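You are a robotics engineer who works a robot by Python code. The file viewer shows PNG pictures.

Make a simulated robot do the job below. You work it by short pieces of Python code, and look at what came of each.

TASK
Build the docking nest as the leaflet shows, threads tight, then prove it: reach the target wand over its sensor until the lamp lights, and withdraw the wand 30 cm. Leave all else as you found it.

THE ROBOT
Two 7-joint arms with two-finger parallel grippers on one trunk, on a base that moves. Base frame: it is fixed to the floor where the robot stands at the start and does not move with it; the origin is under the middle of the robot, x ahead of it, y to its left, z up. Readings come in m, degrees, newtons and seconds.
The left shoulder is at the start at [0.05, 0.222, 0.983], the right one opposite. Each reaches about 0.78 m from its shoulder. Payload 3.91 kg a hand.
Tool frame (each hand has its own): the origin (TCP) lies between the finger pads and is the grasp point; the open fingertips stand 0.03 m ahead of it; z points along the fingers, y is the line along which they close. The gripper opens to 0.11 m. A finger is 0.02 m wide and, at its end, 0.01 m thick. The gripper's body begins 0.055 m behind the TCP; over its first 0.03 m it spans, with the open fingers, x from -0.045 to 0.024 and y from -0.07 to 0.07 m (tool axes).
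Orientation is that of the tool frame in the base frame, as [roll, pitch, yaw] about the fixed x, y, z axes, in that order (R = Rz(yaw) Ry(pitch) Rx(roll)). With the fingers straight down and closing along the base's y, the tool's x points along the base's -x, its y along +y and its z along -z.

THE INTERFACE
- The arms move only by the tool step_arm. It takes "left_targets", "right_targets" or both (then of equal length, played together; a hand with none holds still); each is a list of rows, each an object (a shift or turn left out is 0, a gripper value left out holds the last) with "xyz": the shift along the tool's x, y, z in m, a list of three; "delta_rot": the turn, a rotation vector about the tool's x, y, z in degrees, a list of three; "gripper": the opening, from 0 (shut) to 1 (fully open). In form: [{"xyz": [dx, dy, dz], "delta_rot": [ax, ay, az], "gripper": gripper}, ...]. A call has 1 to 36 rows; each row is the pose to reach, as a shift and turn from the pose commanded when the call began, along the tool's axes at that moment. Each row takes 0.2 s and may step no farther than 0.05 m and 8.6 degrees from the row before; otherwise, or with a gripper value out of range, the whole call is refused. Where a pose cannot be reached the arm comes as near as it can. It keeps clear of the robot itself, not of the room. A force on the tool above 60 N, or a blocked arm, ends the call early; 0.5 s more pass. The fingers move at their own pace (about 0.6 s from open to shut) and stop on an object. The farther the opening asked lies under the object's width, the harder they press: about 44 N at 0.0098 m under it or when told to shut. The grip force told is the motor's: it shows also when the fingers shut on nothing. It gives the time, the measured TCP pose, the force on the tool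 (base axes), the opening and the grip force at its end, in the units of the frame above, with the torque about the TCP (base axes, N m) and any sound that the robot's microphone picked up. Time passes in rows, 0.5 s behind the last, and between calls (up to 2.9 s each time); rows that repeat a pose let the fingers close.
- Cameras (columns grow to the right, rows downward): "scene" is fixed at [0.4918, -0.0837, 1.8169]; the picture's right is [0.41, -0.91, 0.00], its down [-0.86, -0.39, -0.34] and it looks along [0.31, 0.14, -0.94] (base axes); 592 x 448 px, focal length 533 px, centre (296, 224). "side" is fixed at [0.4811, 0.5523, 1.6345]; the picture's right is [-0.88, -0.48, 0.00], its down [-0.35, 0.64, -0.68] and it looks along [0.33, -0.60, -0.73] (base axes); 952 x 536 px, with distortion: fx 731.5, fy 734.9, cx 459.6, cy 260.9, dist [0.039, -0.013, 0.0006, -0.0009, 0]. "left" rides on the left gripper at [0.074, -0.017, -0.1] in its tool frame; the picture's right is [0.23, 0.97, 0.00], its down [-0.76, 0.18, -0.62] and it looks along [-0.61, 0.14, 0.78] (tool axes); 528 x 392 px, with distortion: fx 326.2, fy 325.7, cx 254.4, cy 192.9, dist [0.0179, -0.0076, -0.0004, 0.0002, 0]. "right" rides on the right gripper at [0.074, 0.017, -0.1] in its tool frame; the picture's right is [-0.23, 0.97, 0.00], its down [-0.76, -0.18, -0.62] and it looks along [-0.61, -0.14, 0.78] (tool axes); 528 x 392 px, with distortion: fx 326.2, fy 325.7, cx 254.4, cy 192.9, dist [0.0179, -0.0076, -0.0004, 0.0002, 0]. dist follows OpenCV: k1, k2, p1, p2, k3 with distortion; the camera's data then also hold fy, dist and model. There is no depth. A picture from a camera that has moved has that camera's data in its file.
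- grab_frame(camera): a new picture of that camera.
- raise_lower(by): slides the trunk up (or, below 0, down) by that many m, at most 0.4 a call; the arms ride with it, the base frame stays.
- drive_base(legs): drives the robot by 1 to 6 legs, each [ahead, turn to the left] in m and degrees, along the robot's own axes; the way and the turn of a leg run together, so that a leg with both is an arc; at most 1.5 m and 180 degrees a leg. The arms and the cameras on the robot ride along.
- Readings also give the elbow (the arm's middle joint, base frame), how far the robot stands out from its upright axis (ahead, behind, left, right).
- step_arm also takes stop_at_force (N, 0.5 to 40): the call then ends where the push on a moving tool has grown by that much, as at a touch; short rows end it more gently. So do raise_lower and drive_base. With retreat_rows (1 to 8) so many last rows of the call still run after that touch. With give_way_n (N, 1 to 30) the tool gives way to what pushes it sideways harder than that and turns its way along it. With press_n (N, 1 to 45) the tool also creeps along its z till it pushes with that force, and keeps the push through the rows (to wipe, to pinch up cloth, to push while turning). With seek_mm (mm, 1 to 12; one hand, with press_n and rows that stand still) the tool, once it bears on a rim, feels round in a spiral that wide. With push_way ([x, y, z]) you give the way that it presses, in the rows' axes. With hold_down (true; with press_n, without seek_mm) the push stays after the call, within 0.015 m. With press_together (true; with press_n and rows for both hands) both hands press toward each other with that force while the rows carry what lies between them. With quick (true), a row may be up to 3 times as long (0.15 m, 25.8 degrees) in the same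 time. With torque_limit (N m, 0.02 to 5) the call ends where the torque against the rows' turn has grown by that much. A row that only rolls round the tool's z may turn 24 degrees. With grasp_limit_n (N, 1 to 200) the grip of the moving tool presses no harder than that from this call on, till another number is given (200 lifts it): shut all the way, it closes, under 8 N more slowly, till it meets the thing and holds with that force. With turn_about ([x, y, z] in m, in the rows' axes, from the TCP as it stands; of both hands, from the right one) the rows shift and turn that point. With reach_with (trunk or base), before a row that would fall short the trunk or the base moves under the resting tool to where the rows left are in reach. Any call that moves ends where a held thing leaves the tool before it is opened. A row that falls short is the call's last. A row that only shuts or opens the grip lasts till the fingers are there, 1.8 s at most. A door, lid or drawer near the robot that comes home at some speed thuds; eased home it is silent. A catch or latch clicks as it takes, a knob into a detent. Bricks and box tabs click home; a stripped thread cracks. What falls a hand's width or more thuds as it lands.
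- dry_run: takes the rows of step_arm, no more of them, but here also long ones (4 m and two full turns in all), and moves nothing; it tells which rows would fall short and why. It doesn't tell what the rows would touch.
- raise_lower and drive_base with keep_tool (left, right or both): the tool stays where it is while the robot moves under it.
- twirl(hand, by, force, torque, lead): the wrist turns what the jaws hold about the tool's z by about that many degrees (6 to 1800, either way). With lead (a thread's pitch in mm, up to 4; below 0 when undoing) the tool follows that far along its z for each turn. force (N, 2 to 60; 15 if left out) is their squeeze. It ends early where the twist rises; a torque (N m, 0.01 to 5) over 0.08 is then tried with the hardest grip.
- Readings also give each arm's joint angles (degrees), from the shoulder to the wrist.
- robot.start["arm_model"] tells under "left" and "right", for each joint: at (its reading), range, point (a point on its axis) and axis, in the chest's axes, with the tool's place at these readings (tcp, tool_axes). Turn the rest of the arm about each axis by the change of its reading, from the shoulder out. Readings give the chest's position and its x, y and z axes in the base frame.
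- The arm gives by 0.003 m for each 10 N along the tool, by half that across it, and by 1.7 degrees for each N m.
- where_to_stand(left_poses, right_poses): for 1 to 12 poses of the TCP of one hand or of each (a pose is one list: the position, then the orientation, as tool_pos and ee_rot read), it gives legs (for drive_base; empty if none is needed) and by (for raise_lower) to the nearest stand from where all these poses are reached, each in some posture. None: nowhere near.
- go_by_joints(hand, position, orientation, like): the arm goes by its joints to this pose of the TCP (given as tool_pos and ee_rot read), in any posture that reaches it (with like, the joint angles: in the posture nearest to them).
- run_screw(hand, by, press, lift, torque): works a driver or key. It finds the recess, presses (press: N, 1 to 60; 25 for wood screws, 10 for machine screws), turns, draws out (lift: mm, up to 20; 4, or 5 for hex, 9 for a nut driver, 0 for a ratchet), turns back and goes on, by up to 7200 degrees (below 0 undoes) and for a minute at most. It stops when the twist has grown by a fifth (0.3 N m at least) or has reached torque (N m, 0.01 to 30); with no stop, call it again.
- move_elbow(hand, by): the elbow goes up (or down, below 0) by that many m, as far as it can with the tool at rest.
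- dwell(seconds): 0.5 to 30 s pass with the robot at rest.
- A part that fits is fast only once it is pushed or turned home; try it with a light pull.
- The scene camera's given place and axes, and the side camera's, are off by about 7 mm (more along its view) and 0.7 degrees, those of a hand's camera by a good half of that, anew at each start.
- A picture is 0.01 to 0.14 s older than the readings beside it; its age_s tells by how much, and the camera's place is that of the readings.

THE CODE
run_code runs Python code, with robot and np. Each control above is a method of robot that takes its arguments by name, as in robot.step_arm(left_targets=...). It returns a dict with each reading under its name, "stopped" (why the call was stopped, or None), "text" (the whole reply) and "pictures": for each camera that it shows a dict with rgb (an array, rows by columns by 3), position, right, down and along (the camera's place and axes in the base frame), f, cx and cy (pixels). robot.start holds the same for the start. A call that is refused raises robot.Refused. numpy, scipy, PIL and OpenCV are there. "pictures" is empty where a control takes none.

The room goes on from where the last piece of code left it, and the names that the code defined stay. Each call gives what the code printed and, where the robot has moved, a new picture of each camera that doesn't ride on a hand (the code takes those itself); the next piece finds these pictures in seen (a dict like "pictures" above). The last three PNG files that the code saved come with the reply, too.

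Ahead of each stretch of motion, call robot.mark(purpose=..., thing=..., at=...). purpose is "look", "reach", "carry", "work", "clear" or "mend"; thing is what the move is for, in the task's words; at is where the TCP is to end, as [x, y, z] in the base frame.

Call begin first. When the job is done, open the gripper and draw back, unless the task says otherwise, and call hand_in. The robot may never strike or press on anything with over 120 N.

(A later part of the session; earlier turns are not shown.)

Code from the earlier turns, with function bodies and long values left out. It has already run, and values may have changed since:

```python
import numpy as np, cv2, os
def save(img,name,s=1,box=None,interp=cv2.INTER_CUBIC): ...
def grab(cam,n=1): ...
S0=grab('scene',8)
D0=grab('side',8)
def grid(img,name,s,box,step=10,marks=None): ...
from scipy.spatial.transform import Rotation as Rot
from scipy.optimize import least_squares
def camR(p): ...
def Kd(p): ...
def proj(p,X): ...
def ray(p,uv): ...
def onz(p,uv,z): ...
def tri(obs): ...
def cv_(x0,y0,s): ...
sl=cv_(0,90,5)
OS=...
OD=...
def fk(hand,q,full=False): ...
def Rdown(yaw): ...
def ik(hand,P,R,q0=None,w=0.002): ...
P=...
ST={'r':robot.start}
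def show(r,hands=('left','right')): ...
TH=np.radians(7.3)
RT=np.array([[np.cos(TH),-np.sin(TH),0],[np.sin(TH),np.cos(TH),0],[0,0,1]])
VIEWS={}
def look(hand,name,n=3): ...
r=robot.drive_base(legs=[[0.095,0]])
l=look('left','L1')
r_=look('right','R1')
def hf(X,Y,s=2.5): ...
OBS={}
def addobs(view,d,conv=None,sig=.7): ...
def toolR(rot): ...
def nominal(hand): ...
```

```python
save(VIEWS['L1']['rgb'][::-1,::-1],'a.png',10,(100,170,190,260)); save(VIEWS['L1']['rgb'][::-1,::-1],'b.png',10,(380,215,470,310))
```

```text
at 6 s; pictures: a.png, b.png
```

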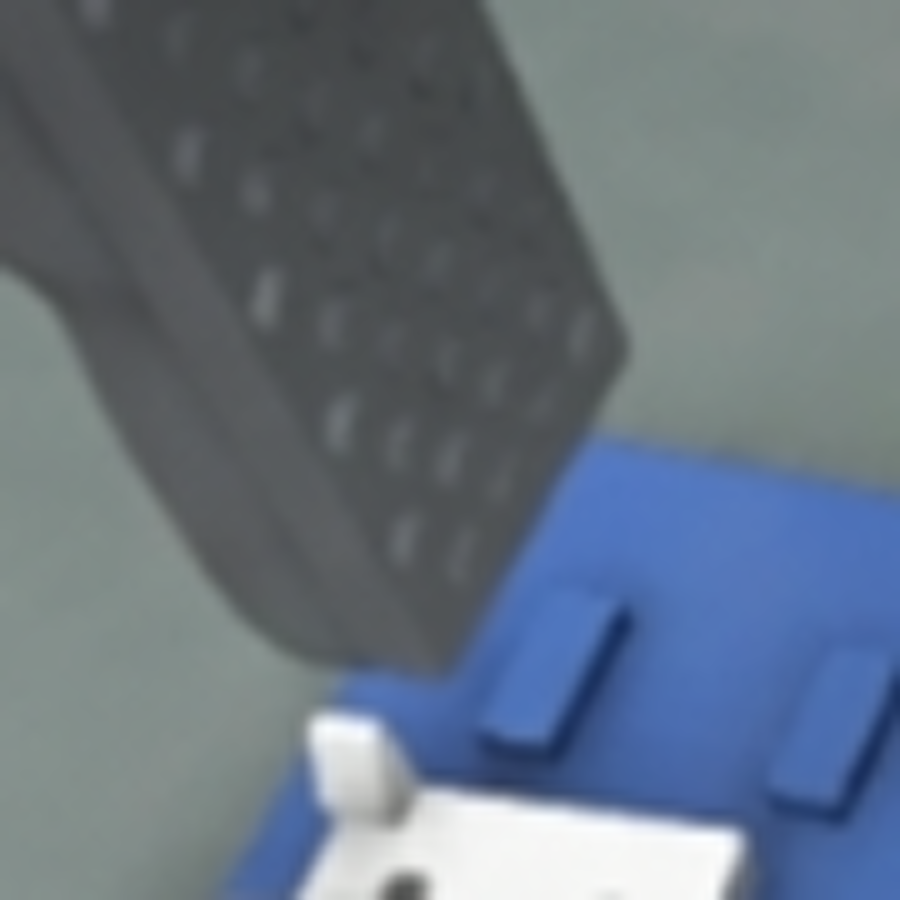

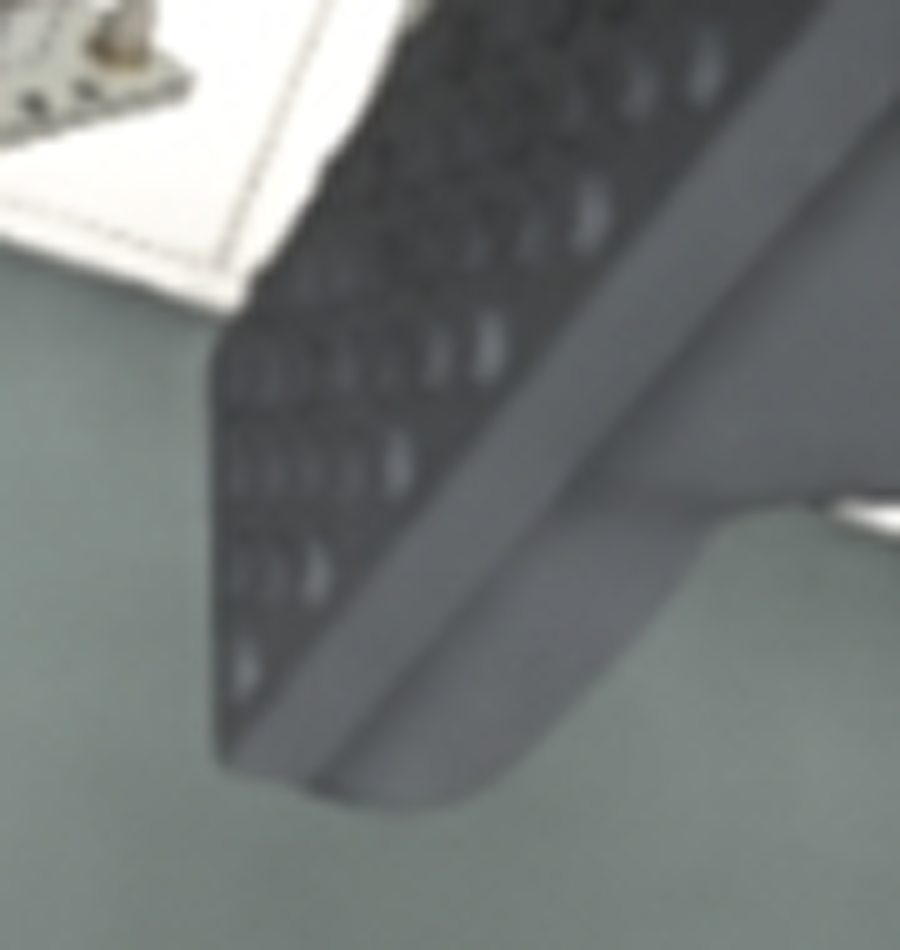

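```python
def hz(x0,y0,s): return lambda X,Y:(527-(X/s+x0-.5),391-(Y/s+y0-.5))
FING={'right':[((-1,1),hz(100,220,10)(481,366)),((1,1),hz(100,220,10)(476,777)),((-1,-1),hz(360,170,10)(183,411)),((1,-1),hz(360,170,10)(361,752))],
      'left':[((-1,1),hz(100,170,10)(636,350)),((1,1),hz(100,170,10)(448,682)),((-1,-1),hz(380,215,10)(209,355)),((1,-1),hz(380,215,10)(219,771))]}
def orth(R):
    U,_,Vt=np.linalg.svd(R); return U@Vt
MOUNT={'left':(np.array([.074,-.0173,-.1]),orth(np.array([[.2275,.9738,0],[-.7619,.178,-.6228],[-.6065,.1417,.7824]]).T)),
       'right':(np.array([.074,.0173,-.1]),orth(np.array([[-.2275,.9738,0],[-.7619,-.178,-.6228],[-.6065,-.1417,.7824]]).T))}
def prep(p):
    if p['hand'] in MOUNT and 'P0' not in p:
        mp,mR=MOUNT[p['hand']]
        Ra=camR(p)@mR.T; Rb=toolR(p['rot']); R=orth(Ra+Rb)
        p['R0']=R; p['P0']=(p['tcp']+p['position']-R@mp)/2; p['sp']=.00045
for p in VIEWS.values(): prep(p)
CAL={k:np.zeros(6) for k in ('scene','side','left','right')}; DV={}; XP={}; FG=np.array([.01,.03,0.])
def rv(v): return Rot.from_rotvec(v).as_matrix()
def toolcam(hand,c=None):
    c=CAL[hand] if c is None else c; mp,mR=MOUNT[hand]; p=dict(P[hand]); R=mR@rv(c[3:])
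    p.update(position=mp+c[:3],right=R[:,0],down=R[:,1],along=R[:,2]); return p
def campose(p,c,d):
    if p['hand'] in MOUNT:
        mp,mR=MOUNT[p['hand']]; Rt=rv(d[3:])@p['R0']; return p['P0']+d[:3]+Rt@(mp+c[:3]),Rt@mR@rv(c[3:])
    return p['position']+c[:3],camR(p)@rv(c[3:])
def V(name):
    p=VIEWS[name] if isinstance(name,str) else name; prep(p)
    o,R=campose(p,CAL[p['hand']],DV.get(name,np.zeros(6)) if isinstance(name,str) else np.zeros(6))
    q=dict(p); q.update(position=o,right=R[:,0],down=R[:,1],along=R[:,2]); return q
def projR(p,o,R,X):
    Y=(X-o)@R; K,d=Kd(p); x=Y[:,0]/Y[:,2]; y=Y[:,1]/Y[:,2]; r2=x*x+y*y; k=1+d[0]*r2+d[1]*r2**2
    return np.c_[K[0,0]*(x*k+2*d[2]*x*y+d[3]*(r2+2*x*x))+K[0,2],K[1,1]*(y*k+d[2]*(r2+2*y*y)+2*d[3]*x*y)+K[1,2]]
SAMEZ=[['pFL','pFR','pNR','pNL','hL','hM','hR'],['tR_FL','tR_FR','tR_NR','tR_NL','tL_FR'],['bLF','bLN','bRF','bRN'],['sLO','sRO'],['sLI','sRI'],['gL','gR'],['pin1','pin2'],['bush1','bush2'],['cap1','cap2'],['blkA_h1','blkA_h2','blkB_h1','blkB_h2'],['wA','wB'],['nutA','nutB']]
ZPRI={}
TOOLOBS=[]
from scipy.sparse import lil_matrix
def bundle(verbose=True):
    global FG
    cnt={}
    for (v,k) in OBS: cnt.setdefault(k,[]).append(v)
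    pts=[k for k in cnt if len(cnt[k])>=2]
    for k in pts:
        if k not in XP: XP[k]=tri([(V(v),OBS[(v,k)][:2]) for v in cnt[k]])[0]
    vs=sorted({v for (v,k) in OBS}); hv=[v for v in vs if VIEWS[v]['hand'] in MOUNT]
    cams=list(CAL); ip={k:i for i,k in enumerate(pts)}
    x0=np.r_[np.concatenate([CAL[c] for c in cams]),FG,np.concatenate([DV.get(v,np.zeros(6)) for v in hv]),np.concatenate([XP[k] for k in pts])]
    per={v:[k for k in pts if (v,k) in OBS] for v in vs}
    arr={v:(np.array([ip[k] for k in per[v]],int),np.array([OBS[(v,k)] for k in per[v]]).reshape(-1,3)) for v in vs}
    def un(x):
        return {c:x[6*i:6*i+6] for i,c in enumerate(cams)},x[24:27],{v:x[27+6*i:33+6*i] for i,v in enumerate(hv)},x[27+6*len(hv):].reshape(-1,3)
    def f(x):
        C,fg,D,X=un(x); res=[]
        for v in vs:
            p=VIEWS[v]; o,R=campose(p,C[p['hand']],D.get(v)); i,a=arr[v]
            res.append(((projR(p,o,R,X[i])-a[:,:2])/a[:,2:]).ravel())
        for h in FING:
            mp,mR=MOUNT[h]; Q=np.array([[s[0]*fg[0],s[1]*(.055+fg[2]),fg[1]] for s,_ in FING[h]])
            res.append(((projR(P[h],mp+C[h][:3],mR@rv(C[h][3:]),Q)-np.array([u for _,u in FING[h]]))/.5).ravel())
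        res.append((fg-[.01,.03,0])/[.001,.0007,.0004])
        for c in cams:
            s=.003 if c in MOUNT else .007; a=np.radians(.4 if c in MOUNT else .7); res.append(C[c]/[s,s,s,a,a,a])
        for v in hv: res.append(D[v]/([VIEWS[v]['sp']]*3+[np.radians(.05)]*3))
        for g in SAMEZ:
            z=np.array([X[ip[k],2] for k in g if k in ip]); 
            if len(z)>1: res.append((z-z.mean())/.0001)
        for k,(z,s) in ZPRI.items():
            if k in ip: res.append([(X[ip[k],2]-z)/s])
        return np.concatenate(res)
    s=least_squares(f,x0,x_scale=.001,loss='soft_l1',f_scale=2.,max_nfev=25)
    C,fg,D,X=un(s.x); CAL.update(C); DV.update(D); FG=fg
    for k in pts: XP[k]=X[ip[k]]
    cov=np.linalg.inv(s.jac.T@s.jac); sd=un(np.sqrt(np.diag(cov)))
    if verbose:
        for c in cams: print(c,np.round(CAL[c][:3]*1e3,2),np.round(np.degrees(CAL[c][3:]),2),'sd',np.round(sd[0][c][:3]*1e3,2),np.round(np.degrees(sd[0][c][3:]),2))
        print('FG',FG)
        for v in vs:
            e=proj(V(v),X[arr[v][0]])-arr[v][1][:,:2]; n=np.linalg.norm(e,axis=1)
            if len(n): print(v,'rms %.2f'%np.sqrt((n**2).mean()),[(k,round(a,1)) for k,a in zip(per[v],n) if a>1.2],np.round(DV.get(v,np.zeros(6))[:3]*1e3,2))
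    return {k:sd[3][ip[k]] for k in pts}
import time; t=time.time(); SD=bundle(); print(time.time()-t)
for k in XP: print(k,XP[k],np.round(SD[k]*1e3,1))
```

```text
Traceback (most recent call last):
  File "code11", line 78, in <module>
    import time; t=time.time(); SD=bundle(); print(time.time()-t)
                                   ~~~~~~^^
  File "code11", line 67, in bundle
    s=least_squares(f,x0,x_scale=.001,loss='soft_l1',f_scale=2.,max_nfev=25)
  File "code11", line 56, in f
    res.append(((projR(P[h],mp+C[h][:3],mR@rv(C[h][3:]),Q)-np.array([u for _,u in FING[h]]))/.5).ravel())
                       ~^^^
TypeError: list indices must be integers or slices, not str
at 6 s; pictures: none, as the robot has not moved
```

```python
P=robot.start['pictures']
t=time.time(); SD=bundle(); print(time.time()-t)
for k in XP: print(k,XP[k],np.round(SD[k]*1e3,1))
```

```text
scene [ 3.1  -0.87  2.1 ] [ 0.19  0.05 -0.  ] sd [4.27 3.41 3.23] [0.27 0.22 0.11]
side [-4.94  3.75  3.26] [ 0.02  0.11 -0.12] sd [3.27 3.39 3.62] [0.19 0.2  0.17]
left [-0.1  -0.77  1.72] [ 0.18 -0.05  0.15] sd [1.17 0.64 1.85] [0.21 0.19 0.1 ]
right [ 0.46 -0.66 -4.42] [ 0.15  0.35 -0.  ] sd [1.17 0.6  1.94] [0.22 0.17 0.1 ]
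FG [0.01   0.0314 0.0025]
D0 rms 1.12 [('pFL', np.float64(1.2)), ('tR_NR', np.float64(1.4)), ('tL_FR', np.float64(2.6)), ('blkA_h1', np.float64(3.6)), ('blkA_h2', np.float64(3.7))] [0. 0. 0.]
L0 rms 2.92 [('tL_FR', np.float64(1.5)), ('blkB_h1', np.float64(1.7)), ('blkB_h2', np.float64(13.8)), ('crB_h1', np.float64(1.8)), ('crB_h2', np.float64(1.7)), ('wA', np.float64(1.4)), ('wB', np.float64(1.2))] [-0.19 -0.74 -0.18]
L1 rms 0.71 [('blkB_h1', np.float64(1.5))] [-0.45 -0.08 -0.01]
R0 rms 1.04 [('blkA_h1', np.float64(3.5)), ('blkA_h2', np.float64(3.1))] [-0.58  0.05 -0.  ]
R1 rms 1.28 [('tL_FR', np.float64(1.2)), ('blkA_h1', np.float64(3.1)), ('blkA_h2', np.float64(3.2))] [-0.02  0.18  0.11]
S0 rms 1.57 [('pNL', np.float64(1.6)), ('gL', np.float64(1.4)), ('blkB_h1', np.float64(1.5)), ('blkB_h2', np.float64(10.0)), ('crB_h1', np.float64(1.3)), ('crB_h2', np.float64(1.3)), ('wA', np.float64(2.0))] [0. 0. 0.]
8.738963603973389
pFL [0.7624 0.2097 0.8559] [2.2 1.5 3.7]
pFR [ 0.8053 -0.1341  0.8559] [2.4 1.6 3.7]
pNR [ 0.6339 -0.1554  0.8559] [2.  1.6 3.7]
pNL [0.591  0.1879 0.8559] [2.  1.6 3.7]
hL [0.7387 0.1757 0.8559] [2.2 1.4 3.7]
hM [0.7586 0.0349 0.8559] [2.2 1.2 3.7]
hR [ 0.7748 -0.107   0.8559] [2.3 1.5 3.7]
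bLF [0.6974 0.1883 0.8595] [2.2 1.6 3.9]
bLN [0.6578 0.1838 0.8603] [2.1 1.5 3.8]
bRF [ 0.7379 -0.1286  0.8603] [2.3 1.9 3.8]
bRN [ 0.6976 -0.1338  0.861 ] [2.2 1.9 3.9]
sLO [0.6845 0.1358 0.937 ] [1.9 1.2 3.4]
sLI [0.6891 0.0996 0.917 ] [1.9 1.1 3.5]
sRI [ 0.7073 -0.0453  0.917 ] [2.  1.2 3.5]
sRO [ 0.7117 -0.0812  0.937 ] [2.  1.3 3.4]
gL [0.6215 0.1602 0.869 ] [1.9 1.3 3.9]
gR [ 0.6567 -0.121   0.869 ] [2.  1.5 3.9]
sock [0.6924 0.0272 0.8875] [2.1 1.5 4.1]
lamp [0.621  0.0593 0.8804] [2.  1.5 4.1]
tR_FL [ 0.8983 -0.1808  0.8482] [2.9 2.  4. ]
tR_FR [ 0.9258 -0.3977  0.8482] [3.2 3.3 4. ]
tR_NR [ 0.6542 -0.432   0.8482] [2.2 3.3 4. ]
tR_NL [ 0.6271 -0.2147  0.8482] [2. 2. 4.]
ring [ 0.8297 -0.2329  0.859 ] [2.7 2.3 4.4]
sleeve [ 0.8412 -0.3585  0.8653] [2.9 3.3 4.7]
sensor [ 0.766  -0.3804  0.8945] [2.4 3.2 4.3]
grom [ 0.6898 -0.3899  0.8671] [2.3 3.4 4.6]
bush1 [ 0.6956 -0.2337  0.8682] [2.2 2.1 4.1]
bush2 [ 0.7021 -0.2982  0.8682] [2.2 2.4 4.1]
pin1 [ 0.742  -0.2356  0.9126] [2.2 2.  3.8]
pin2 [ 0.7502 -0.3018  0.9126] [2.2 2.4 3.8]
cap1 [ 0.8006 -0.2984  0.8636] [2.6 2.8 4.4]
cap2 [ 0.9005 -0.3731  0.8636] [3.2 3.3 4.4]
tL_FR [0.9106 0.2855 0.8482] [3. 2. 4.]
blkA_h1 [0.8451 0.3268 0.9045] [2.6 2.  4.2]
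blkA_h2 [0.8108 0.3148 0.9045] [2.4 1.9 4.2]
shimA_h2 [0.7092 0.294  0.8604] [2.1 1.7 4. ]
blkA_c1 [0.8535 0.3533 0.9029] [2.9 2.2 4.4]
blkA_c2 [0.8676 0.315  0.9008] [2.9 2.1 4.4]
blkA_c3 [0.8012 0.292  0.9003] [2.6 1.9 4.2]
blkA_c4 [0.7876 0.3304 0.9012] [2.5 2.  4.2]
shimA_h1 [0.6999 0.327  0.8714] [2.7 2.8 7.6]
shimB_h1 [0.6627 0.4627 0.8793] [2.6 5.2 8.8]
shimB_h2 [0.6677 0.4284 0.8772] [2.6 4.6 8.6]
blkB_h1 [0.5869 0.456  0.9054] [2.  4.6 7.5]
blkB_h2 [0.5778 0.3609 0.9791] [ 21.9  81.6 155.3]
crA_h1 [0.6068 0.3322 0.8958] [ 3.3  6.1 16. ]
crA_h2 [0.6183 0.302  0.886 ] [ 3.   4.2 12.5]
crB_h1 [0.772  0.4696 0.9004] [ 5.   7.7 12.8]
crB_h2 [0.7796 0.437  0.8972] [ 4.9  6.5 12. ]
wA [0.8328 0.3922 0.8828] [4.5 4.  8.6]
wB [0.7226 0.4684 0.8828] [3.1 5.2 8.6]
nutA [0.671  0.3826 0.8915] [2.3 3.2 6.6]
nutB [0.7566 0.3861 0.8932] [3.  3.2 6.6]
at 6 s; pictures: none, as the robot has not moved
```

```python
from scipy.ndimage import map_coordinates, gaussian_filter
for k,z in dict(blkB_h1=.902,blkB_h2=.902,crA_h1=.865,crA_h2=.865,crB_h1=.865,crB_h2=.865,wA=.85,wB=.85,nutA=.865,nutB=.865,shimA_h1=.86,shimB_h1=.86,shimB_h2=.86).items():
    XP[k]=onz(V('S0'),OBS[('S0',k)][:2],z)
def samp(img,uv):
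    return np.stack([map_coordinates(img[...,c],[uv[...,1],uv[...,0]],order=3,mode='nearest',prefilter=False) for c in range(3)],-1)
from scipy.ndimage import spline_filter
def fimg(p):
    key=id(p['rgb'])
    if key not in _FC: _FC[key]=(p['rgb'],np.stack([spline_filter(gaussian_filter(p['rgb'][...,c].astype(float),.5),3) for c in range(3)],-1))
    return _FC[key][1]
_FC={}
def edges(p,uv,n,rng=2.,pol=0,wt=None):
    # strongest colour edge along image normals n; pol>0: brighter along +n
    t=np.linspace(-rng,rng,int(rng*10)+1); pts=uv[:,None]+t[None,:,None]*n[:,None]
    g=(samp(fimg(p),pts+.4*n[:,None])-samp(fimg(p),pts-.4*n[:,None]))/.8
    m=np.linalg.norm(g,axis=-1) if wt is None else g@np.array(wt,float)
    if pol: m=m*(np.sign(g.sum(-1))==pol)
    i=m.argmax(1); ok=(i>0)&(i<len(t)-1); j=np.clip(i,1,len(t)-2); a=np.arange(len(i))
    den=m[a,j-1]-2*m[a,j]+m[a,j+1]; off=np.where(den<0,.5*(m[a,j-1]-m[a,j+1])/np.where(den==0,1,den),0)
    d=t[j]+np.clip(off,-1,1)*(t[1]-t[0]); H,W=p['rgb'].shape[:2]; e=uv+d[:,None]*n
    ok&=(e[:,0]>1)&(e[:,0]<W-2)&(e[:,1]>1)&(e[:,1]<H-2)
    return e,m[a,j],ok
def circ(p,C,r,rng=2.,pol=0,wt=None,arc=None,fixr=False,it=3,minm=5):
    C=np.array(C,float); a=np.radians(np.arange(0,360,6.)) if arc is None else np.radians(np.concatenate([np.arange(x,y,4.) for x,y in arc]))
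    D=np.c_[np.cos(a),np.sin(a),0*a]; T=np.c_[-np.sin(a),np.cos(a),0*a]
    for k in range(it):
        uv=proj(p,C+r*D); tg=proj(p,C+r*D+1e-5*T)-uv; n=np.c_[tg[:,1],-tg[:,0]]; n/=np.linalg.norm(n,axis=1)[:,None]
        n*=np.sign(((proj(p,C+r*1.01*D)-uv)*n).sum(1))[:,None]
        e,m,ok=edges(p,uv,n,rng if k==0 else min(rng,1.5),pol,wt); ok&=m>minm
        if ok.sum()<8: return None
        Q=onz(p,e[ok],C[2]); sc=np.linalg.norm(C-p['position'])/p['f']
        s=least_squares(lambda x:(np.linalg.norm(Q[:,:2]-x[:2],axis=1)-(r if fixr else x[2]))/sc,np.r_[C[:2],r],loss='cauchy',f_scale=.3,x_scale=.001)
        C[:2]=s.x[:2]; r=r if fixr else s.x[2]
    return dict(C=C,r=r,uv=proj(p,C)[0],mad=np.median(np.abs(s.fun)),n=ok.mean(),e=e[ok])
RAD=dict(hL=(.010,1),hR=(.010,1),hM=(.013,1),blkA_h1=(.0042,1),blkA_h2=(.0042,1),blkB_h1=(.0042,1),blkB_h2=(.0042,1),crA_h1=(.0042,1),crA_h2=(.0042,1),crB_h1=(.0042,1),crB_h2=(.0042,1),
 shimA_h1=(.0042,0),shimA_h2=(.0042,0),shimB_h1=(.0042,0),shimB_h2=(.0042,0),wA=(.012,-1),wB=(.012,-1),bush1=(.016,0),bush2=(.016,0),sensor=(.015,0),grom=(.008,1))
for (v,k),o in list(OBS.items()):
    if k in RAD:
        p=V(v); c=circ(p,onz(p,o[:2],XP[k][2]),RAD[k][0],2.,RAD[k][1],wt=(-1,0,1) if k[:4] in('bush','sens') else None)
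        if c is not None:
            print(v,k,np.round(c['uv']-o[:2],2),'r %.2f mad %.2f n %.2f'%(c['r']*1e3,c['mad'],c['n']))
            if c['mad']<.2 and c['n']>.7: OBS[(v,k)]=(*c['uv'],.2)
```

```text
S0 hL [-0.    0.16] r 10.24 mad 0.06 n 1.00
S0 hM [0.02 0.19] r 13.32 mad 0.06 n 1.00
S0 hR [0.03 0.11] r 10.33 mad 0.05 n 1.00
S0 sensor [-0.29  0.02] r 15.28 mad 0.09 n 1.00
S0 grom [-0.02  0.12] r 9.18 mad 0.08 n 1.00
S0 bush1 [-0.07  0.27] r 15.42 mad 0.06 n 1.00
S0 bush2 [-0.15  0.12] r 15.50 mad 0.08 n 1.00
S0 blkA_h1 [0.2  0.18] r 4.02 mad 0.08 n 1.00
S0 blkA_h2 [0.07 0.23] r 3.94 mad 0.05 n 1.00
S0 shimA_h2 [0.19 0.17] r 3.41 mad 0.15 n 1.00
D0 hL [0.04 0.22] r 10.39 mad 0.09 n 1.00
D0 hM [0.12 0.02] r 13.36 mad 0.10 n 1.00
D0 hR [0.03 0.19] r 10.34 mad 0.09 n 1.00
D0 sensor [ 0.07 -0.6 ] r 14.86 mad 0.16 n 0.78
D0 grom [0.21 0.19] r 9.07 mad 0.11 n 1.00
D0 bush1 [-0.05  0.19] r 15.33 mad 0.35 n 1.00
D0 bush2 [-0.23 -0.14] r 15.18 mad 0.25 n 1.00
D0 blkA_h1 [0.07 0.13] r 4.37 mad 0.09 n 1.00
D0 blkA_h2 [0.12 0.17] r 4.40 mad 0.07 n 1.00
D0 shimA_h2 [0.12 0.21] r 3.81 mad 0.31 n 1.00
S0 shimA_h1 [0.04 0.2 ] r 3.59 mad 0.09 n 1.00
S0 shimB_h1 [0.04 0.26] r 3.66 mad 0.11 n 1.00
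S0 shimB_h2 [0.21 0.55] r 3.90 mad 0.09 n 1.00
S0 blkB_h1 [-0.02  0.12] r 3.97 mad 0.04 n 1.00
S0 blkB_h2 [0.15 0.07] r 4.04 mad 0.04 n 1.00
S0 crA_h1 [0.08 0.2 ] r 4.15 mad 0.08 n 1.00
S0 crA_h2 [-0.07  0.2 ] r 4.10 mad 0.05 n 1.00
S0 crB_h1 [0.14 0.1 ] r 4.06 mad 0.04 n 1.00
S0 crB_h2 [0.11 0.1 ] r 3.92 mad 0.05 n 1.00
S0 wA [0.06 0.26] r 12.39 mad 0.09 n 1.00
S0 wB [0.25 0.15] r 12.21 mad 0.10 n 1.00
L0 hL [-0.09 -0.23] r 10.15 mad 0.04 n 1.00
L0 hM [-0.31 -0.14] r 13.17 mad 0.04 n 1.00
L0 hR [-0.02  0.03] r 10.00 mad 0.07 n 1.00
L0 blkA_h1 [-0.3  -0.18] r 3.61 mad 0.03 n 1.00
L0 blkA_h2 [-0.04 -0.1 ] r 3.50 mad 0.03 n 1.00
L0 shimA_h2 [-0.04 -0.43] r 2.81 mad 0.23 n 1.00
L0 shimA_h1 [-0.03 -0.18] r 3.07 mad 0.15 n 1.00
L0 shimB_h1 [ 0.12 -0.2 ] r 3.62 mad 0.05 n 1.00
L0 shimB_h2 [ 0.08 -0.32] r 3.55 mad 0.04 n 1.00
L0 blkB_h1 [-0.21 -0.2 ] r 3.99 mad 0.04 n 1.00
L0 blkB_h2 [-0.   -0.26] r 3.97 mad 0.04 n 1.00
L0 crA_h1 [-0.11 -0.06] r 4.07 mad 0.05 n 1.00
L0 crA_h2 [-0.22 -0.3 ] r 4.00 mad 0.03 n 1.00
L0 crB_h1 [-0.44 -0.18] r 3.54 mad 0.03 n 1.00
L0 crB_h2 [-0.01  0.05] r 3.78 mad 0.03 n 1.00
L0 wA [-0.2  -0.19] r 12.27 mad 0.08 n 1.00
L0 wB [-0.05  0.1 ] r 12.46 mad 0.08 n 1.00
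L1 hL [-0.39 -0.26] r 10.23 mad 0.06 n 1.00
L1 hM [-0.21 -0.35] r 13.29 mad 0.05 n 1.00
L1 blkA_h1 [-0.18 -0.32] r 3.65 mad 0.05 n 1.00
L1 blkA_h2 [-0.44 -0.37] r 3.77 mad 0.05 n 1.00
L1 shimA_h2 [-0.34 -0.55] r 3.47 mad 0.13 n 1.00
L1 shimA_h1 [-0.24 -0.12] r 3.58 mad 0.14 n 1.00
L1 shimB_h1 [-0.16 -0.27] r 3.66 mad 0.04 n 1.00
L1 shimB_h2 [-0.18 -0.16] r 3.69 mad 0.05 n 1.00
L1 crB_h1 [-0.44 -0.14] r 3.85 mad 0.03 n 1.00
L1 crB_h2 [-0.26 -0.09] r 3.89 mad 0.04 n 1.00
L1 wA [-0.42 -0.14] r 12.26 mad 0.06 n 1.00
L1 wB [-0.13 -0.18] r 12.27 mad 0.07 n 1.00
L1 blkB_h1 [-0.35 -0.61] r 4.13 mad 0.02 n 0.85
R0 hL [-0.11 -0.19] r 9.98 mad 0.07 n 1.00
R0 hM [-0.19  0.08] r 13.06 mad 0.03 n 1.00
R0 hR [-0.04 -0.29] r 10.01 mad 0.05 n 1.00
R0 blkA_h1 [ 0.17 -0.16] r 3.62 mad 0.05 n 1.00
R0 blkA_h2 [-0.17 -0.17] r 3.74 mad 0.05 n 1.00
R0 shimA_h2 [-0.08 -0.39] r 3.03 mad 0.21 n 1.00
R0 sensor [-0.16  0.27] r 16.00 mad 0.27 n 1.00
R0 grom [-0.11  0.19] r 8.90 mad 0.05 n 1.00
R0 bush1 [ 0.07 -0.51] r 15.61 mad 0.18 n 1.00
R0 bush2 [ 0.24 -0.19] r 15.55 mad 0.19 n 1.00
R1 hM [-0.14 -0.04] r 13.20 mad 0.06 n 1.00
R1 hR [ 0.2  -0.26] r 10.03 mad 0.02 n 1.00
R1 blkA_h1 [-0.23 -0.43] r 3.71 mad 0.04 n 1.00
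R1 blkA_h2 [-0.12 -0.  ] r 3.75 mad 0.03 n 1.00
R1 sensor [ 0.48 -0.54] r 15.91 mad 0.34 n 1.00
R1 bush2 [ 0.51 -0.16] r 15.80 mad 0.14 n 0.78
at 6 s; pictures: none, as the robot has not moved
```

```python
for k in ('sensor','bush1','bush2','ring','sleeve','cap1','cap2','sock','lamp'):
    for (v,kk),o in list(OBS.items()):
        if kk==k: OBS[(v,kk)]=(o[0],o[1],.7)
PICS=robot.start['pictures']
FGPRI=np.array([.001,.0007,.003])
def bundle(verbose=True,showv=None):
    global FG
    cnt={}
    for (v,k) in OBS: cnt.setdefault(k,[]).append(v)
    pts=[k for k in cnt if len(cnt[k])>=2]
    for k in pts:
        if k not in XP: XP[k]=tri([(V(v),OBS[(v,k)][:2]) for v in cnt[k]])[0]
    vs=sorted({v for (v,k) in OBS}); hv=[v for v in vs if VIEWS[v]['hand'] in MOUNT]
    cams=list(CAL); ip={k:i for i,k in enumerate(pts)}
    x=np.r_[np.concatenate([CAL[c] for c in cams]),FG,np.concatenate([DV.get(v,np.zeros(6)) for v in hv]),np.concatenate([XP[k] for k in pts])]
    per={v:[k for k in pts if (v,k) in OBS] for v in vs}
    arr={v:(np.array([ip[k] for k in per[v]],int),np.array([OBS[(v,k)] for k in per[v]]).reshape(-1,3)) for v in vs}
    o0=27+6*len(hv)
    def un(x): return {c:x[6*i:6*i+6] for i,c in enumerate(cams)},x[24:27],{v:x[27+6*i:33+6*i] for i,v in enumerate(hv)},x[o0:].reshape(-1,3)
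    N=len(x)
    for it in range(12):
        C,fg,D,X=un(x); Js=[]; rs=[]
        def add(fun,idx,rob=False):
            r0=fun(x); J=np.zeros((len(r0),N))
            for i in idx:
                y=x.copy(); y[i]+=1e-7; J[:,i]=(fun(y)-r0)/1e-7
            return r0,J
        for v in vs:
            p=VIEWS[v]; i,a=arr[v]
            if len(i)==0: continue
            ci=6*cams.index(p['hand']); di=27+6*hv.index(v) if v in hv else None
            def fun(y):
                o,R=campose(p,y[ci:ci+6],y[di:di+6] if di else None); return ((projR(p,o,R,y[o0:].reshape(-1,3)[i])-a[:,:2])/a[:,2:]).ravel()
            r0,J=add(fun,list(range(ci,ci+6))+(list(range(di,di+6)) if di else []))
            for ax in range(3):
                y=x.copy(); y[o0+ax::3]+=1e-7; d=(fun(y)-r0)/1e-7; J[np.arange(len(r0)),o0+3*np.repeat(i,2)+ax]=d
            w=np.repeat(1/np.sqrt(1+(r0.reshape(-1,2)**2).sum(1)/6),2) if it>2 else np.ones(len(r0))
            Js.append(J*w[:,None]); rs.append(r0*w)
        for h in FING:
            mp,mR=MOUNT[h]; ci=6*cams.index(h)
            def fun(y):
                g=y[24:27]; Q=np.array([[s[0]*g[0],s[1]*(.055+g[2]),g[1]] for s,_ in FING[h]])
                return ((projR(PICS[h],mp+y[ci:ci+3],mR@rv(y[ci+3:ci+6]),Q)-np.array([u for _,u in FING[h]]))/.4).ravel()
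            r0,J=add(fun,list(range(ci,ci+6))+[24,25,26]); Js.append(J); rs.append(r0); 
            if verbose and it==11: print(h,'finger res',np.round(r0*.4,2))
        mu=np.zeros(o0); sg=np.ones(o0); mu[24:27]=[.01,.03,0]; sg[24:27]=FGPRI
        for j,c in enumerate(cams):
            s=.003 if c in MOUNT else .007; a_=np.radians(.4 if c in MOUNT else .7); sg[6*j:6*j+6]=[s,s,s,a_,a_,a_]
        for j,v in enumerate(hv): sg[27+6*j:33+6*j]=[VIEWS[v]['sp']]*3+[np.radians(.06)]*3
        J=np.zeros((o0,N)); J[np.arange(o0),np.arange(o0)]=1/sg; Js.append(J); rs.append((x[:o0]-mu)/sg)
        for g in SAMEZ:
            ii=[o0+3*ip[k]+2 for k in g if k in ip]
            if len(ii)>1:
                J=np.zeros((len(ii),N)); J[np.ix_(range(len(ii)),ii)]=(np.eye(len(ii))-1/len(ii))/.0001; Js.append(J); rs.append(J@x)
        for k,(z,s) in ZPRI.items():
            if k in ip: J=np.zeros((1,N)); J[0,o0+3*ip[k]+2]=1/s; Js.append(J); rs.append(J@x-z/s)
        J=np.vstack(Js); r_=np.concatenate(rs); H=J.T@J+np.eye(N)*100
        x=x-np.linalg.solve(H,J.T@r_)
    C,fg,D,X=un(x); CAL.update(C); DV.update(D); FG=fg
    for k in pts: XP[k]=X[ip[k]]
    sd=un(np.sqrt(np.diag(np.linalg.inv(H))))
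    if verbose:
        for c in cams: print(c,np.round(CAL[c][:3]*1e3,2),np.round(np.degrees(CAL[c][3:]),2),'sd',np.round(sd[0][c][:3]*1e3,2),np.round(np.degrees(sd[0][c][3:]),2))
        print('FG',FG,sd[1])
        for v in (vs if showv is None else showv):
            e=proj(V(v),X[arr[v][0]])-arr[v][1][:,:2]; n=np.linalg.norm(e,axis=1)
            if len(n): print(v,len(n),'rms %.2f'%np.sqrt((n**2).mean()),[(k,round(float(a),1)) for k,a,s in zip(per[v],n,arr[v][1][:,2]) if a>2.5*s],np.round(DV.get(v,np.zeros(6))[:3]*1e3,2))
    return {k:sd[3][ip[k]] for k in pts}
t=time.time(); SD=bundle(); print(time.time()-t)
for k in XP: print(k,XP[k],np.round(SD[k]*1e3,1))
```

```text
right finger res [-0.1  -0.14  0.06  0.03  0.01 -0.39  0.01  0.43]
left finger res [ 0.03  0.33 -0.03 -0.3  -0.08  0.21  0.06 -0.13]
scene [ 7.89 -3.95 -6.38] [ 0.32 -0.2   0.11] sd [2.74 2.23 2.2 ] [0.19 0.15 0.07]
side [-4.52  1.57  6.5 ] [ 0.04 -0.   -0.15] sd [2.69 2.31 2.67] [0.14 0.16 0.13]
left [-0.85  0.35  2.59] [ 0.05 -0.35  0.11] sd [1.   0.42 1.61] [0.16 0.12 0.07]
right [-0.19 -1.64 -3.41] [-0.01  0.62  0.02] sd [1.01 0.4  1.68] [0.17 0.11 0.07]
FG [0.0099 0.03   0.0016] [0.0001 0.0007 0.0007]
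D0 41 rms 0.22 [] [0. 0. 0.]
L0 25 rms 0.22 [] [-0.09 -0.21 -0.05]
L1 17 rms 0.11 [] [ 0.05  0.21 -0.22]
R0 24 rms 0.27 [] [0.11 0.13 0.  ]
R1 15 rms 0.23 [] [-0.08 -0.12  0.27]
S0 54 rms 0.21 [] [0. 0. 0.]
0.2564430236816406
pFL [0.7631 0.2084 0.8628] [1.8 1.  2.9]
pFR [ 0.8056 -0.1317  0.8628] [2.  1.1 2.9]
pNR [ 0.6361 -0.1529  0.8628] [1.6 1.2 2.9]
pNL [0.593  0.1873 0.8628] [1.6 1.1 2.9]
hL [0.7394 0.1748 0.8628] [1.7 0.8 2.9]
hM [0.7592 0.0352 0.8628] [1.8 0.7 2.9]
hR [ 0.775  -0.1049  0.8628] [1.8 0.9 2.9]
bLF [0.6991 0.1874 0.8657] [1.8 1.1 3.1]
bLN [0.6598 0.1829 0.8657] [1.7 1.1 3.1]
bRF [ 0.7394 -0.1272  0.8657] [2.  1.4 3.1]
bRN [ 0.6995 -0.1324  0.8657] [1.8 1.4 3.1]
sLO [0.6856 0.1351 0.9429] [1.6 0.8 2.8]
sLI [0.6903 0.0993 0.9227] [1.6 0.8 2.8]
sRI [ 0.7084 -0.0441  0.9227] [1.7 0.9 2.8]
sRO [ 0.7129 -0.0799  0.9429] [1.7 1.  2.8]
gL [0.6231 0.1596 0.8751] [1.6 1.  3.2]
gR [ 0.6587 -0.1192  0.8751] [1.7 1.2 3.2]
sock [0.6943 0.027  0.8926] [1.8 1.2 3.4]
lamp [0.6233 0.0587 0.8852] [1.6 1.2 3.5]
tR_FL [ 0.8963 -0.1767  0.858 ] [2.4 1.4 3.1]
tR_FR [ 0.9233 -0.3895  0.858 ] [2.5 2.3 3.1]
tR_NR [ 0.6559 -0.4227  0.858 ] [1.8 2.3 3.1]
tR_NL [ 0.6291 -0.2102  0.858 ] [1.6 1.4 3.1]
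ring [ 0.8285 -0.2278  0.8692] [2.3 1.7 3.6]
sleeve [ 0.8393 -0.3501  0.8771] [2.4 2.5 3.8]
sensor [ 0.7649 -0.3704  0.9072] [2.  2.4 3.5]
grom [ 0.6901 -0.3803  0.8795] [1.7 2.  3.1]
bush1 [ 0.6958 -0.2283  0.8791] [1.8 1.6 3.3]
bush2 [ 0.7028 -0.291   0.8791] [1.8 1.8 3.3]
pin1 [ 0.7419 -0.2303  0.9226] [1.8 1.5 3.1]
pin2 [ 0.75   -0.295   0.9226] [1.8 1.8 3.1]
cap1 [ 0.7997 -0.2918  0.8752] [2.2 2.1 3.5]
cap2 [ 0.898  -0.3649  0.8752] [2.6 2.4 3.5]
tL_FR [0.909  0.2835 0.858 ] [2.4 1.3 3.1]
blkA_h1 [0.8483 0.3267 0.9002] [2.  1.3 2.8]
blkA_h2 [0.814  0.3147 0.9002] [1.9 1.2 2.8]
shimA_h2 [0.7106 0.2923 0.8651] [1.7 1.2 3.1]
blkA_c1 [0.8577 0.3511 0.9012] [2.3 1.6 3.5]
blkA_c2 [0.8715 0.3129 0.8998] [2.4 1.5 3.5]
blkA_c3 [0.8045 0.2898 0.9001] [2.1 1.4 3.4]
blkA_c4 [0.7912 0.3282 0.9003] [2.1 1.5 3.5]
shimA_h1 [0.705  0.3285 0.8637] [1.7 1.4 3.5]
shimB_h1 [0.6684 0.4682 0.867 ] [1.7 2.3 3.8]
shimB_h2 [0.6733 0.4331 0.865 ] [1.7 2.  3.7]
blkB_h1 [0.5904 0.4548 0.9002] [1.5 1.7 2.8]
blkB_h2 [0.5983 0.4193 0.9002] [1.4 1.6 2.8]
crA_h1 [0.6149 0.3416 0.8684] [1.6 1.8 4.6]
crA_h2 [0.6245 0.3063 0.8696] [1.6 1.5 4. ]
crB_h1 [0.7879 0.4871 0.8679] [2.1 2.5 3.9]
crB_h2 [0.7945 0.4512 0.8682] [2.1 2.2 3.8]
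wA [0.8478 0.4012 0.8581] [2.2 1.8 3.5]
wB [0.7333 0.4813 0.8581] [1.8 2.2 3.5]
nutA [0.6775 0.3883 0.8768] [2.  2.7 5.8]
nutB [0.7659 0.3924 0.8768] [2.6 2.8 5.8]
at 6 s; pictures: none, as the robot has not moved
```

```python
from scipy.spatial.transform import Slerp
CMD={}
def meas(r,h): return np.array(r[h+'_tool_pos']),toolR(r[h+'_ee_rot'])
for h,n in (('left','L1'),('right','R1')):
    CMD[h]=dict(P=VIEWS[n]['P0']+DV[n][:3],R=VIEWS[n]['R0'],g=1.,var=.0006**2)
def plan(h,wps,vmax=.042,wmax=7.5,blend=.03,n=None,vend=None):
    # wps: list of (P, yaw or R or None, gap in m or None); returns list of (P,R,g)
    c=CMD[h]; Ps=[c['P']]; Rs=[c['R']]; gs=[c['g']]
    for w in wps:
        Ps.append(np.array(w[0],float)); y=w[1] if len(w)>1 else None; g=w[2] if len(w)>2 else None
        Rs.append(Rs[-1] if y is None else (Rdown(y) if np.isscalar(y) else y)); gs.append(gs[-1] if g is None else min(1,g/.11))
    L=[max(np.linalg.norm(Ps[i+1]-Ps[i])/vmax,np.degrees(Rot.from_matrix(Rs[i].T@Rs[i+1]).magnitude())/wmax,1e-3) for i in range(len(wps))]
    s=np.r_[0,np.cumsum(L)]; T=s[-1]; sl_=Slerp(s,Rot.from_matrix(np.array(Rs))); Ps=np.array(Ps)
    n=n or int(np.ceil(T+min(2.,T)))
    ta=min(2.,n/2); t=np.arange(1,n+1.); vv=T/(n-ta)
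    u=np.where(t<ta,.5*vv*t*t/ta,np.where(t>n-ta,T-.5*vv*(n-t)**2/ta,vv*(t-ta/2))); u=np.clip(u,0,T)
    out=[]
    for a in u:
        hw=min(blend/vmax,a,T-a); aa=a+np.linspace(-hw,hw,9)
        out.append((np.array([np.interp(aa,s,Ps[:,k]).mean() for k in range(3)]),sl_(a).as_matrix(),float(np.interp(a,s,gs))))
    return out
def rows(h,poses,grip=True):
    c=CMD[h]; out=[]
    for Pp,R,g in poses:
        d=dict(xyz=[float(a) for a in c['R'].T@(Pp-c['P'])],delta_rot=[float(a) for a in np.degrees(Rot.from_matrix(c['R'].T@R).as_rotvec())])
        if g is not None and abs(g-c['g'])>1e-6 or (g is not None and out and 'gripper' in out[-1]): d['gripper']=float(np.clip(g,0,1))
        out.append(d)
    return out
LOG=[]
def sync(h,r):
    Pm,Rm=meas(r,h); CMD[h].update(P=Pm,R=Rm,var=.0007**2)
def run(seq,quiet=False,free=True,**kw):
    n=max(len(v) for v in seq.values())
    a={h+'_targets':rows(h,v+[v[-1]]*(n-len(v))) for h,v in seq.items()}
    r=robot.step_arm(**a,**kw); ST['r']=r
    for h,v in seq.items():
        c=CMD[h]; Pm,Rm=meas(r,h); e=Pm-v[-1][0]; er=np.degrees(Rot.from_matrix(Rm@v[-1][1].T).as_rotvec())
        if v[-1][2] is not None: c['g']=v[-1][2]
        LOG.append((h,v[-1][0].copy(),e,er,r['stopped']))
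        if not quiet: print(h,'rows',len(v),'err mm',np.round(e*1e3,1),'deg',np.round(er,2))
        if r['stopped'] or any(k in kw for k in ('press_n','give_way_n')) or np.linalg.norm(e)>.004 and free: sync(h,r)
        else:
            c['P']=v[-1][0].copy(); c['R']=v[-1][1].copy()
            if free:
                c['var']+=.0002**2; K=c['var']/(c['var']+.0007**2); c['P']=c['P']+K*e; c['var']*=1-K
                c['R']=rv(np.radians(er)*.5)@c['R']
    if not quiet: show(r,list(seq))
    ex=[l for l in r['text'].split('\n') if not l.startswith(('left_','right_','clock','trunk travel','robot x','stands out','chest '))]
    if ex: print('  >>',' | '.join(ex))
    return r
def go(h,*wps,**kw):
    pk={k:kw.pop(k) for k in ('vmax','wmax','blend','n') if k in kw}
    return run({h:plan(h,wps,**pk)},**kw)
def dry(seq):
    n=max(len(v) for v in seq.values()); print(robot.dry_run(**{h+'_targets':rows(h,v+[v[-1]]*(n-len(v))) for h,v in seq.items()})['text'])
YAW=7.2
pl=plan('left',[([.594,.437,1.0],102.5,.07)]); pr=plan('right',[([.839,-.350,.975],YAW,.078)],n=len(pl))
print(len(pl),len(pr)); dry({'left':pl,'right':pr})
robot.mark(purpose='reach',thing='yellow sleeve',at=[.839,-.350,.975])
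r=run({'left':pl,'right':pr})
a=look('right','R2'); b=look('left','L2')
save(a['rgb'][::-1,::-1],'a.png',2.5); save(b['rgb'][::-1,::-1],'b.png',2.5)
```

```text
15 15
every row is in reach
left rows 15 err mm [-1.  -0.9  0.9] deg [-0.04  0.2  -0.2 ]
right rows 15 err mm [-0.7 -0.2 -1.1] deg [ 0.07  0.21 -0.  ]
t=9.9 stopped=None
 left pos [0.593  0.4361 1.0009] rot [179.8   0.  -77.7] F [-0.2 -0.2 -0.6] M [0.05 0.06 0.02] gap 0.0700 gf 0.0 q [ 124.   90. -120.  124.  -87.   93.  -50.]
 right pos [ 0.8383 -0.3502  0.9739] rot [ 179.9   -0.2 -172.8] F [-0.9  0.7 -0.4] M [ 0.   -0.05 -0.01] gap 0.0779 gf 0.1 q [ 102.   67. -108.   82.  -84.   84. -166.]
  >> left joints allow a turn about the tool's z of: [120.0, -220.0] | right joints allow a turn about the tool's z of: [340.0, 0.0]
at 10 s; pictures: scene, side, a.png, b.png
```

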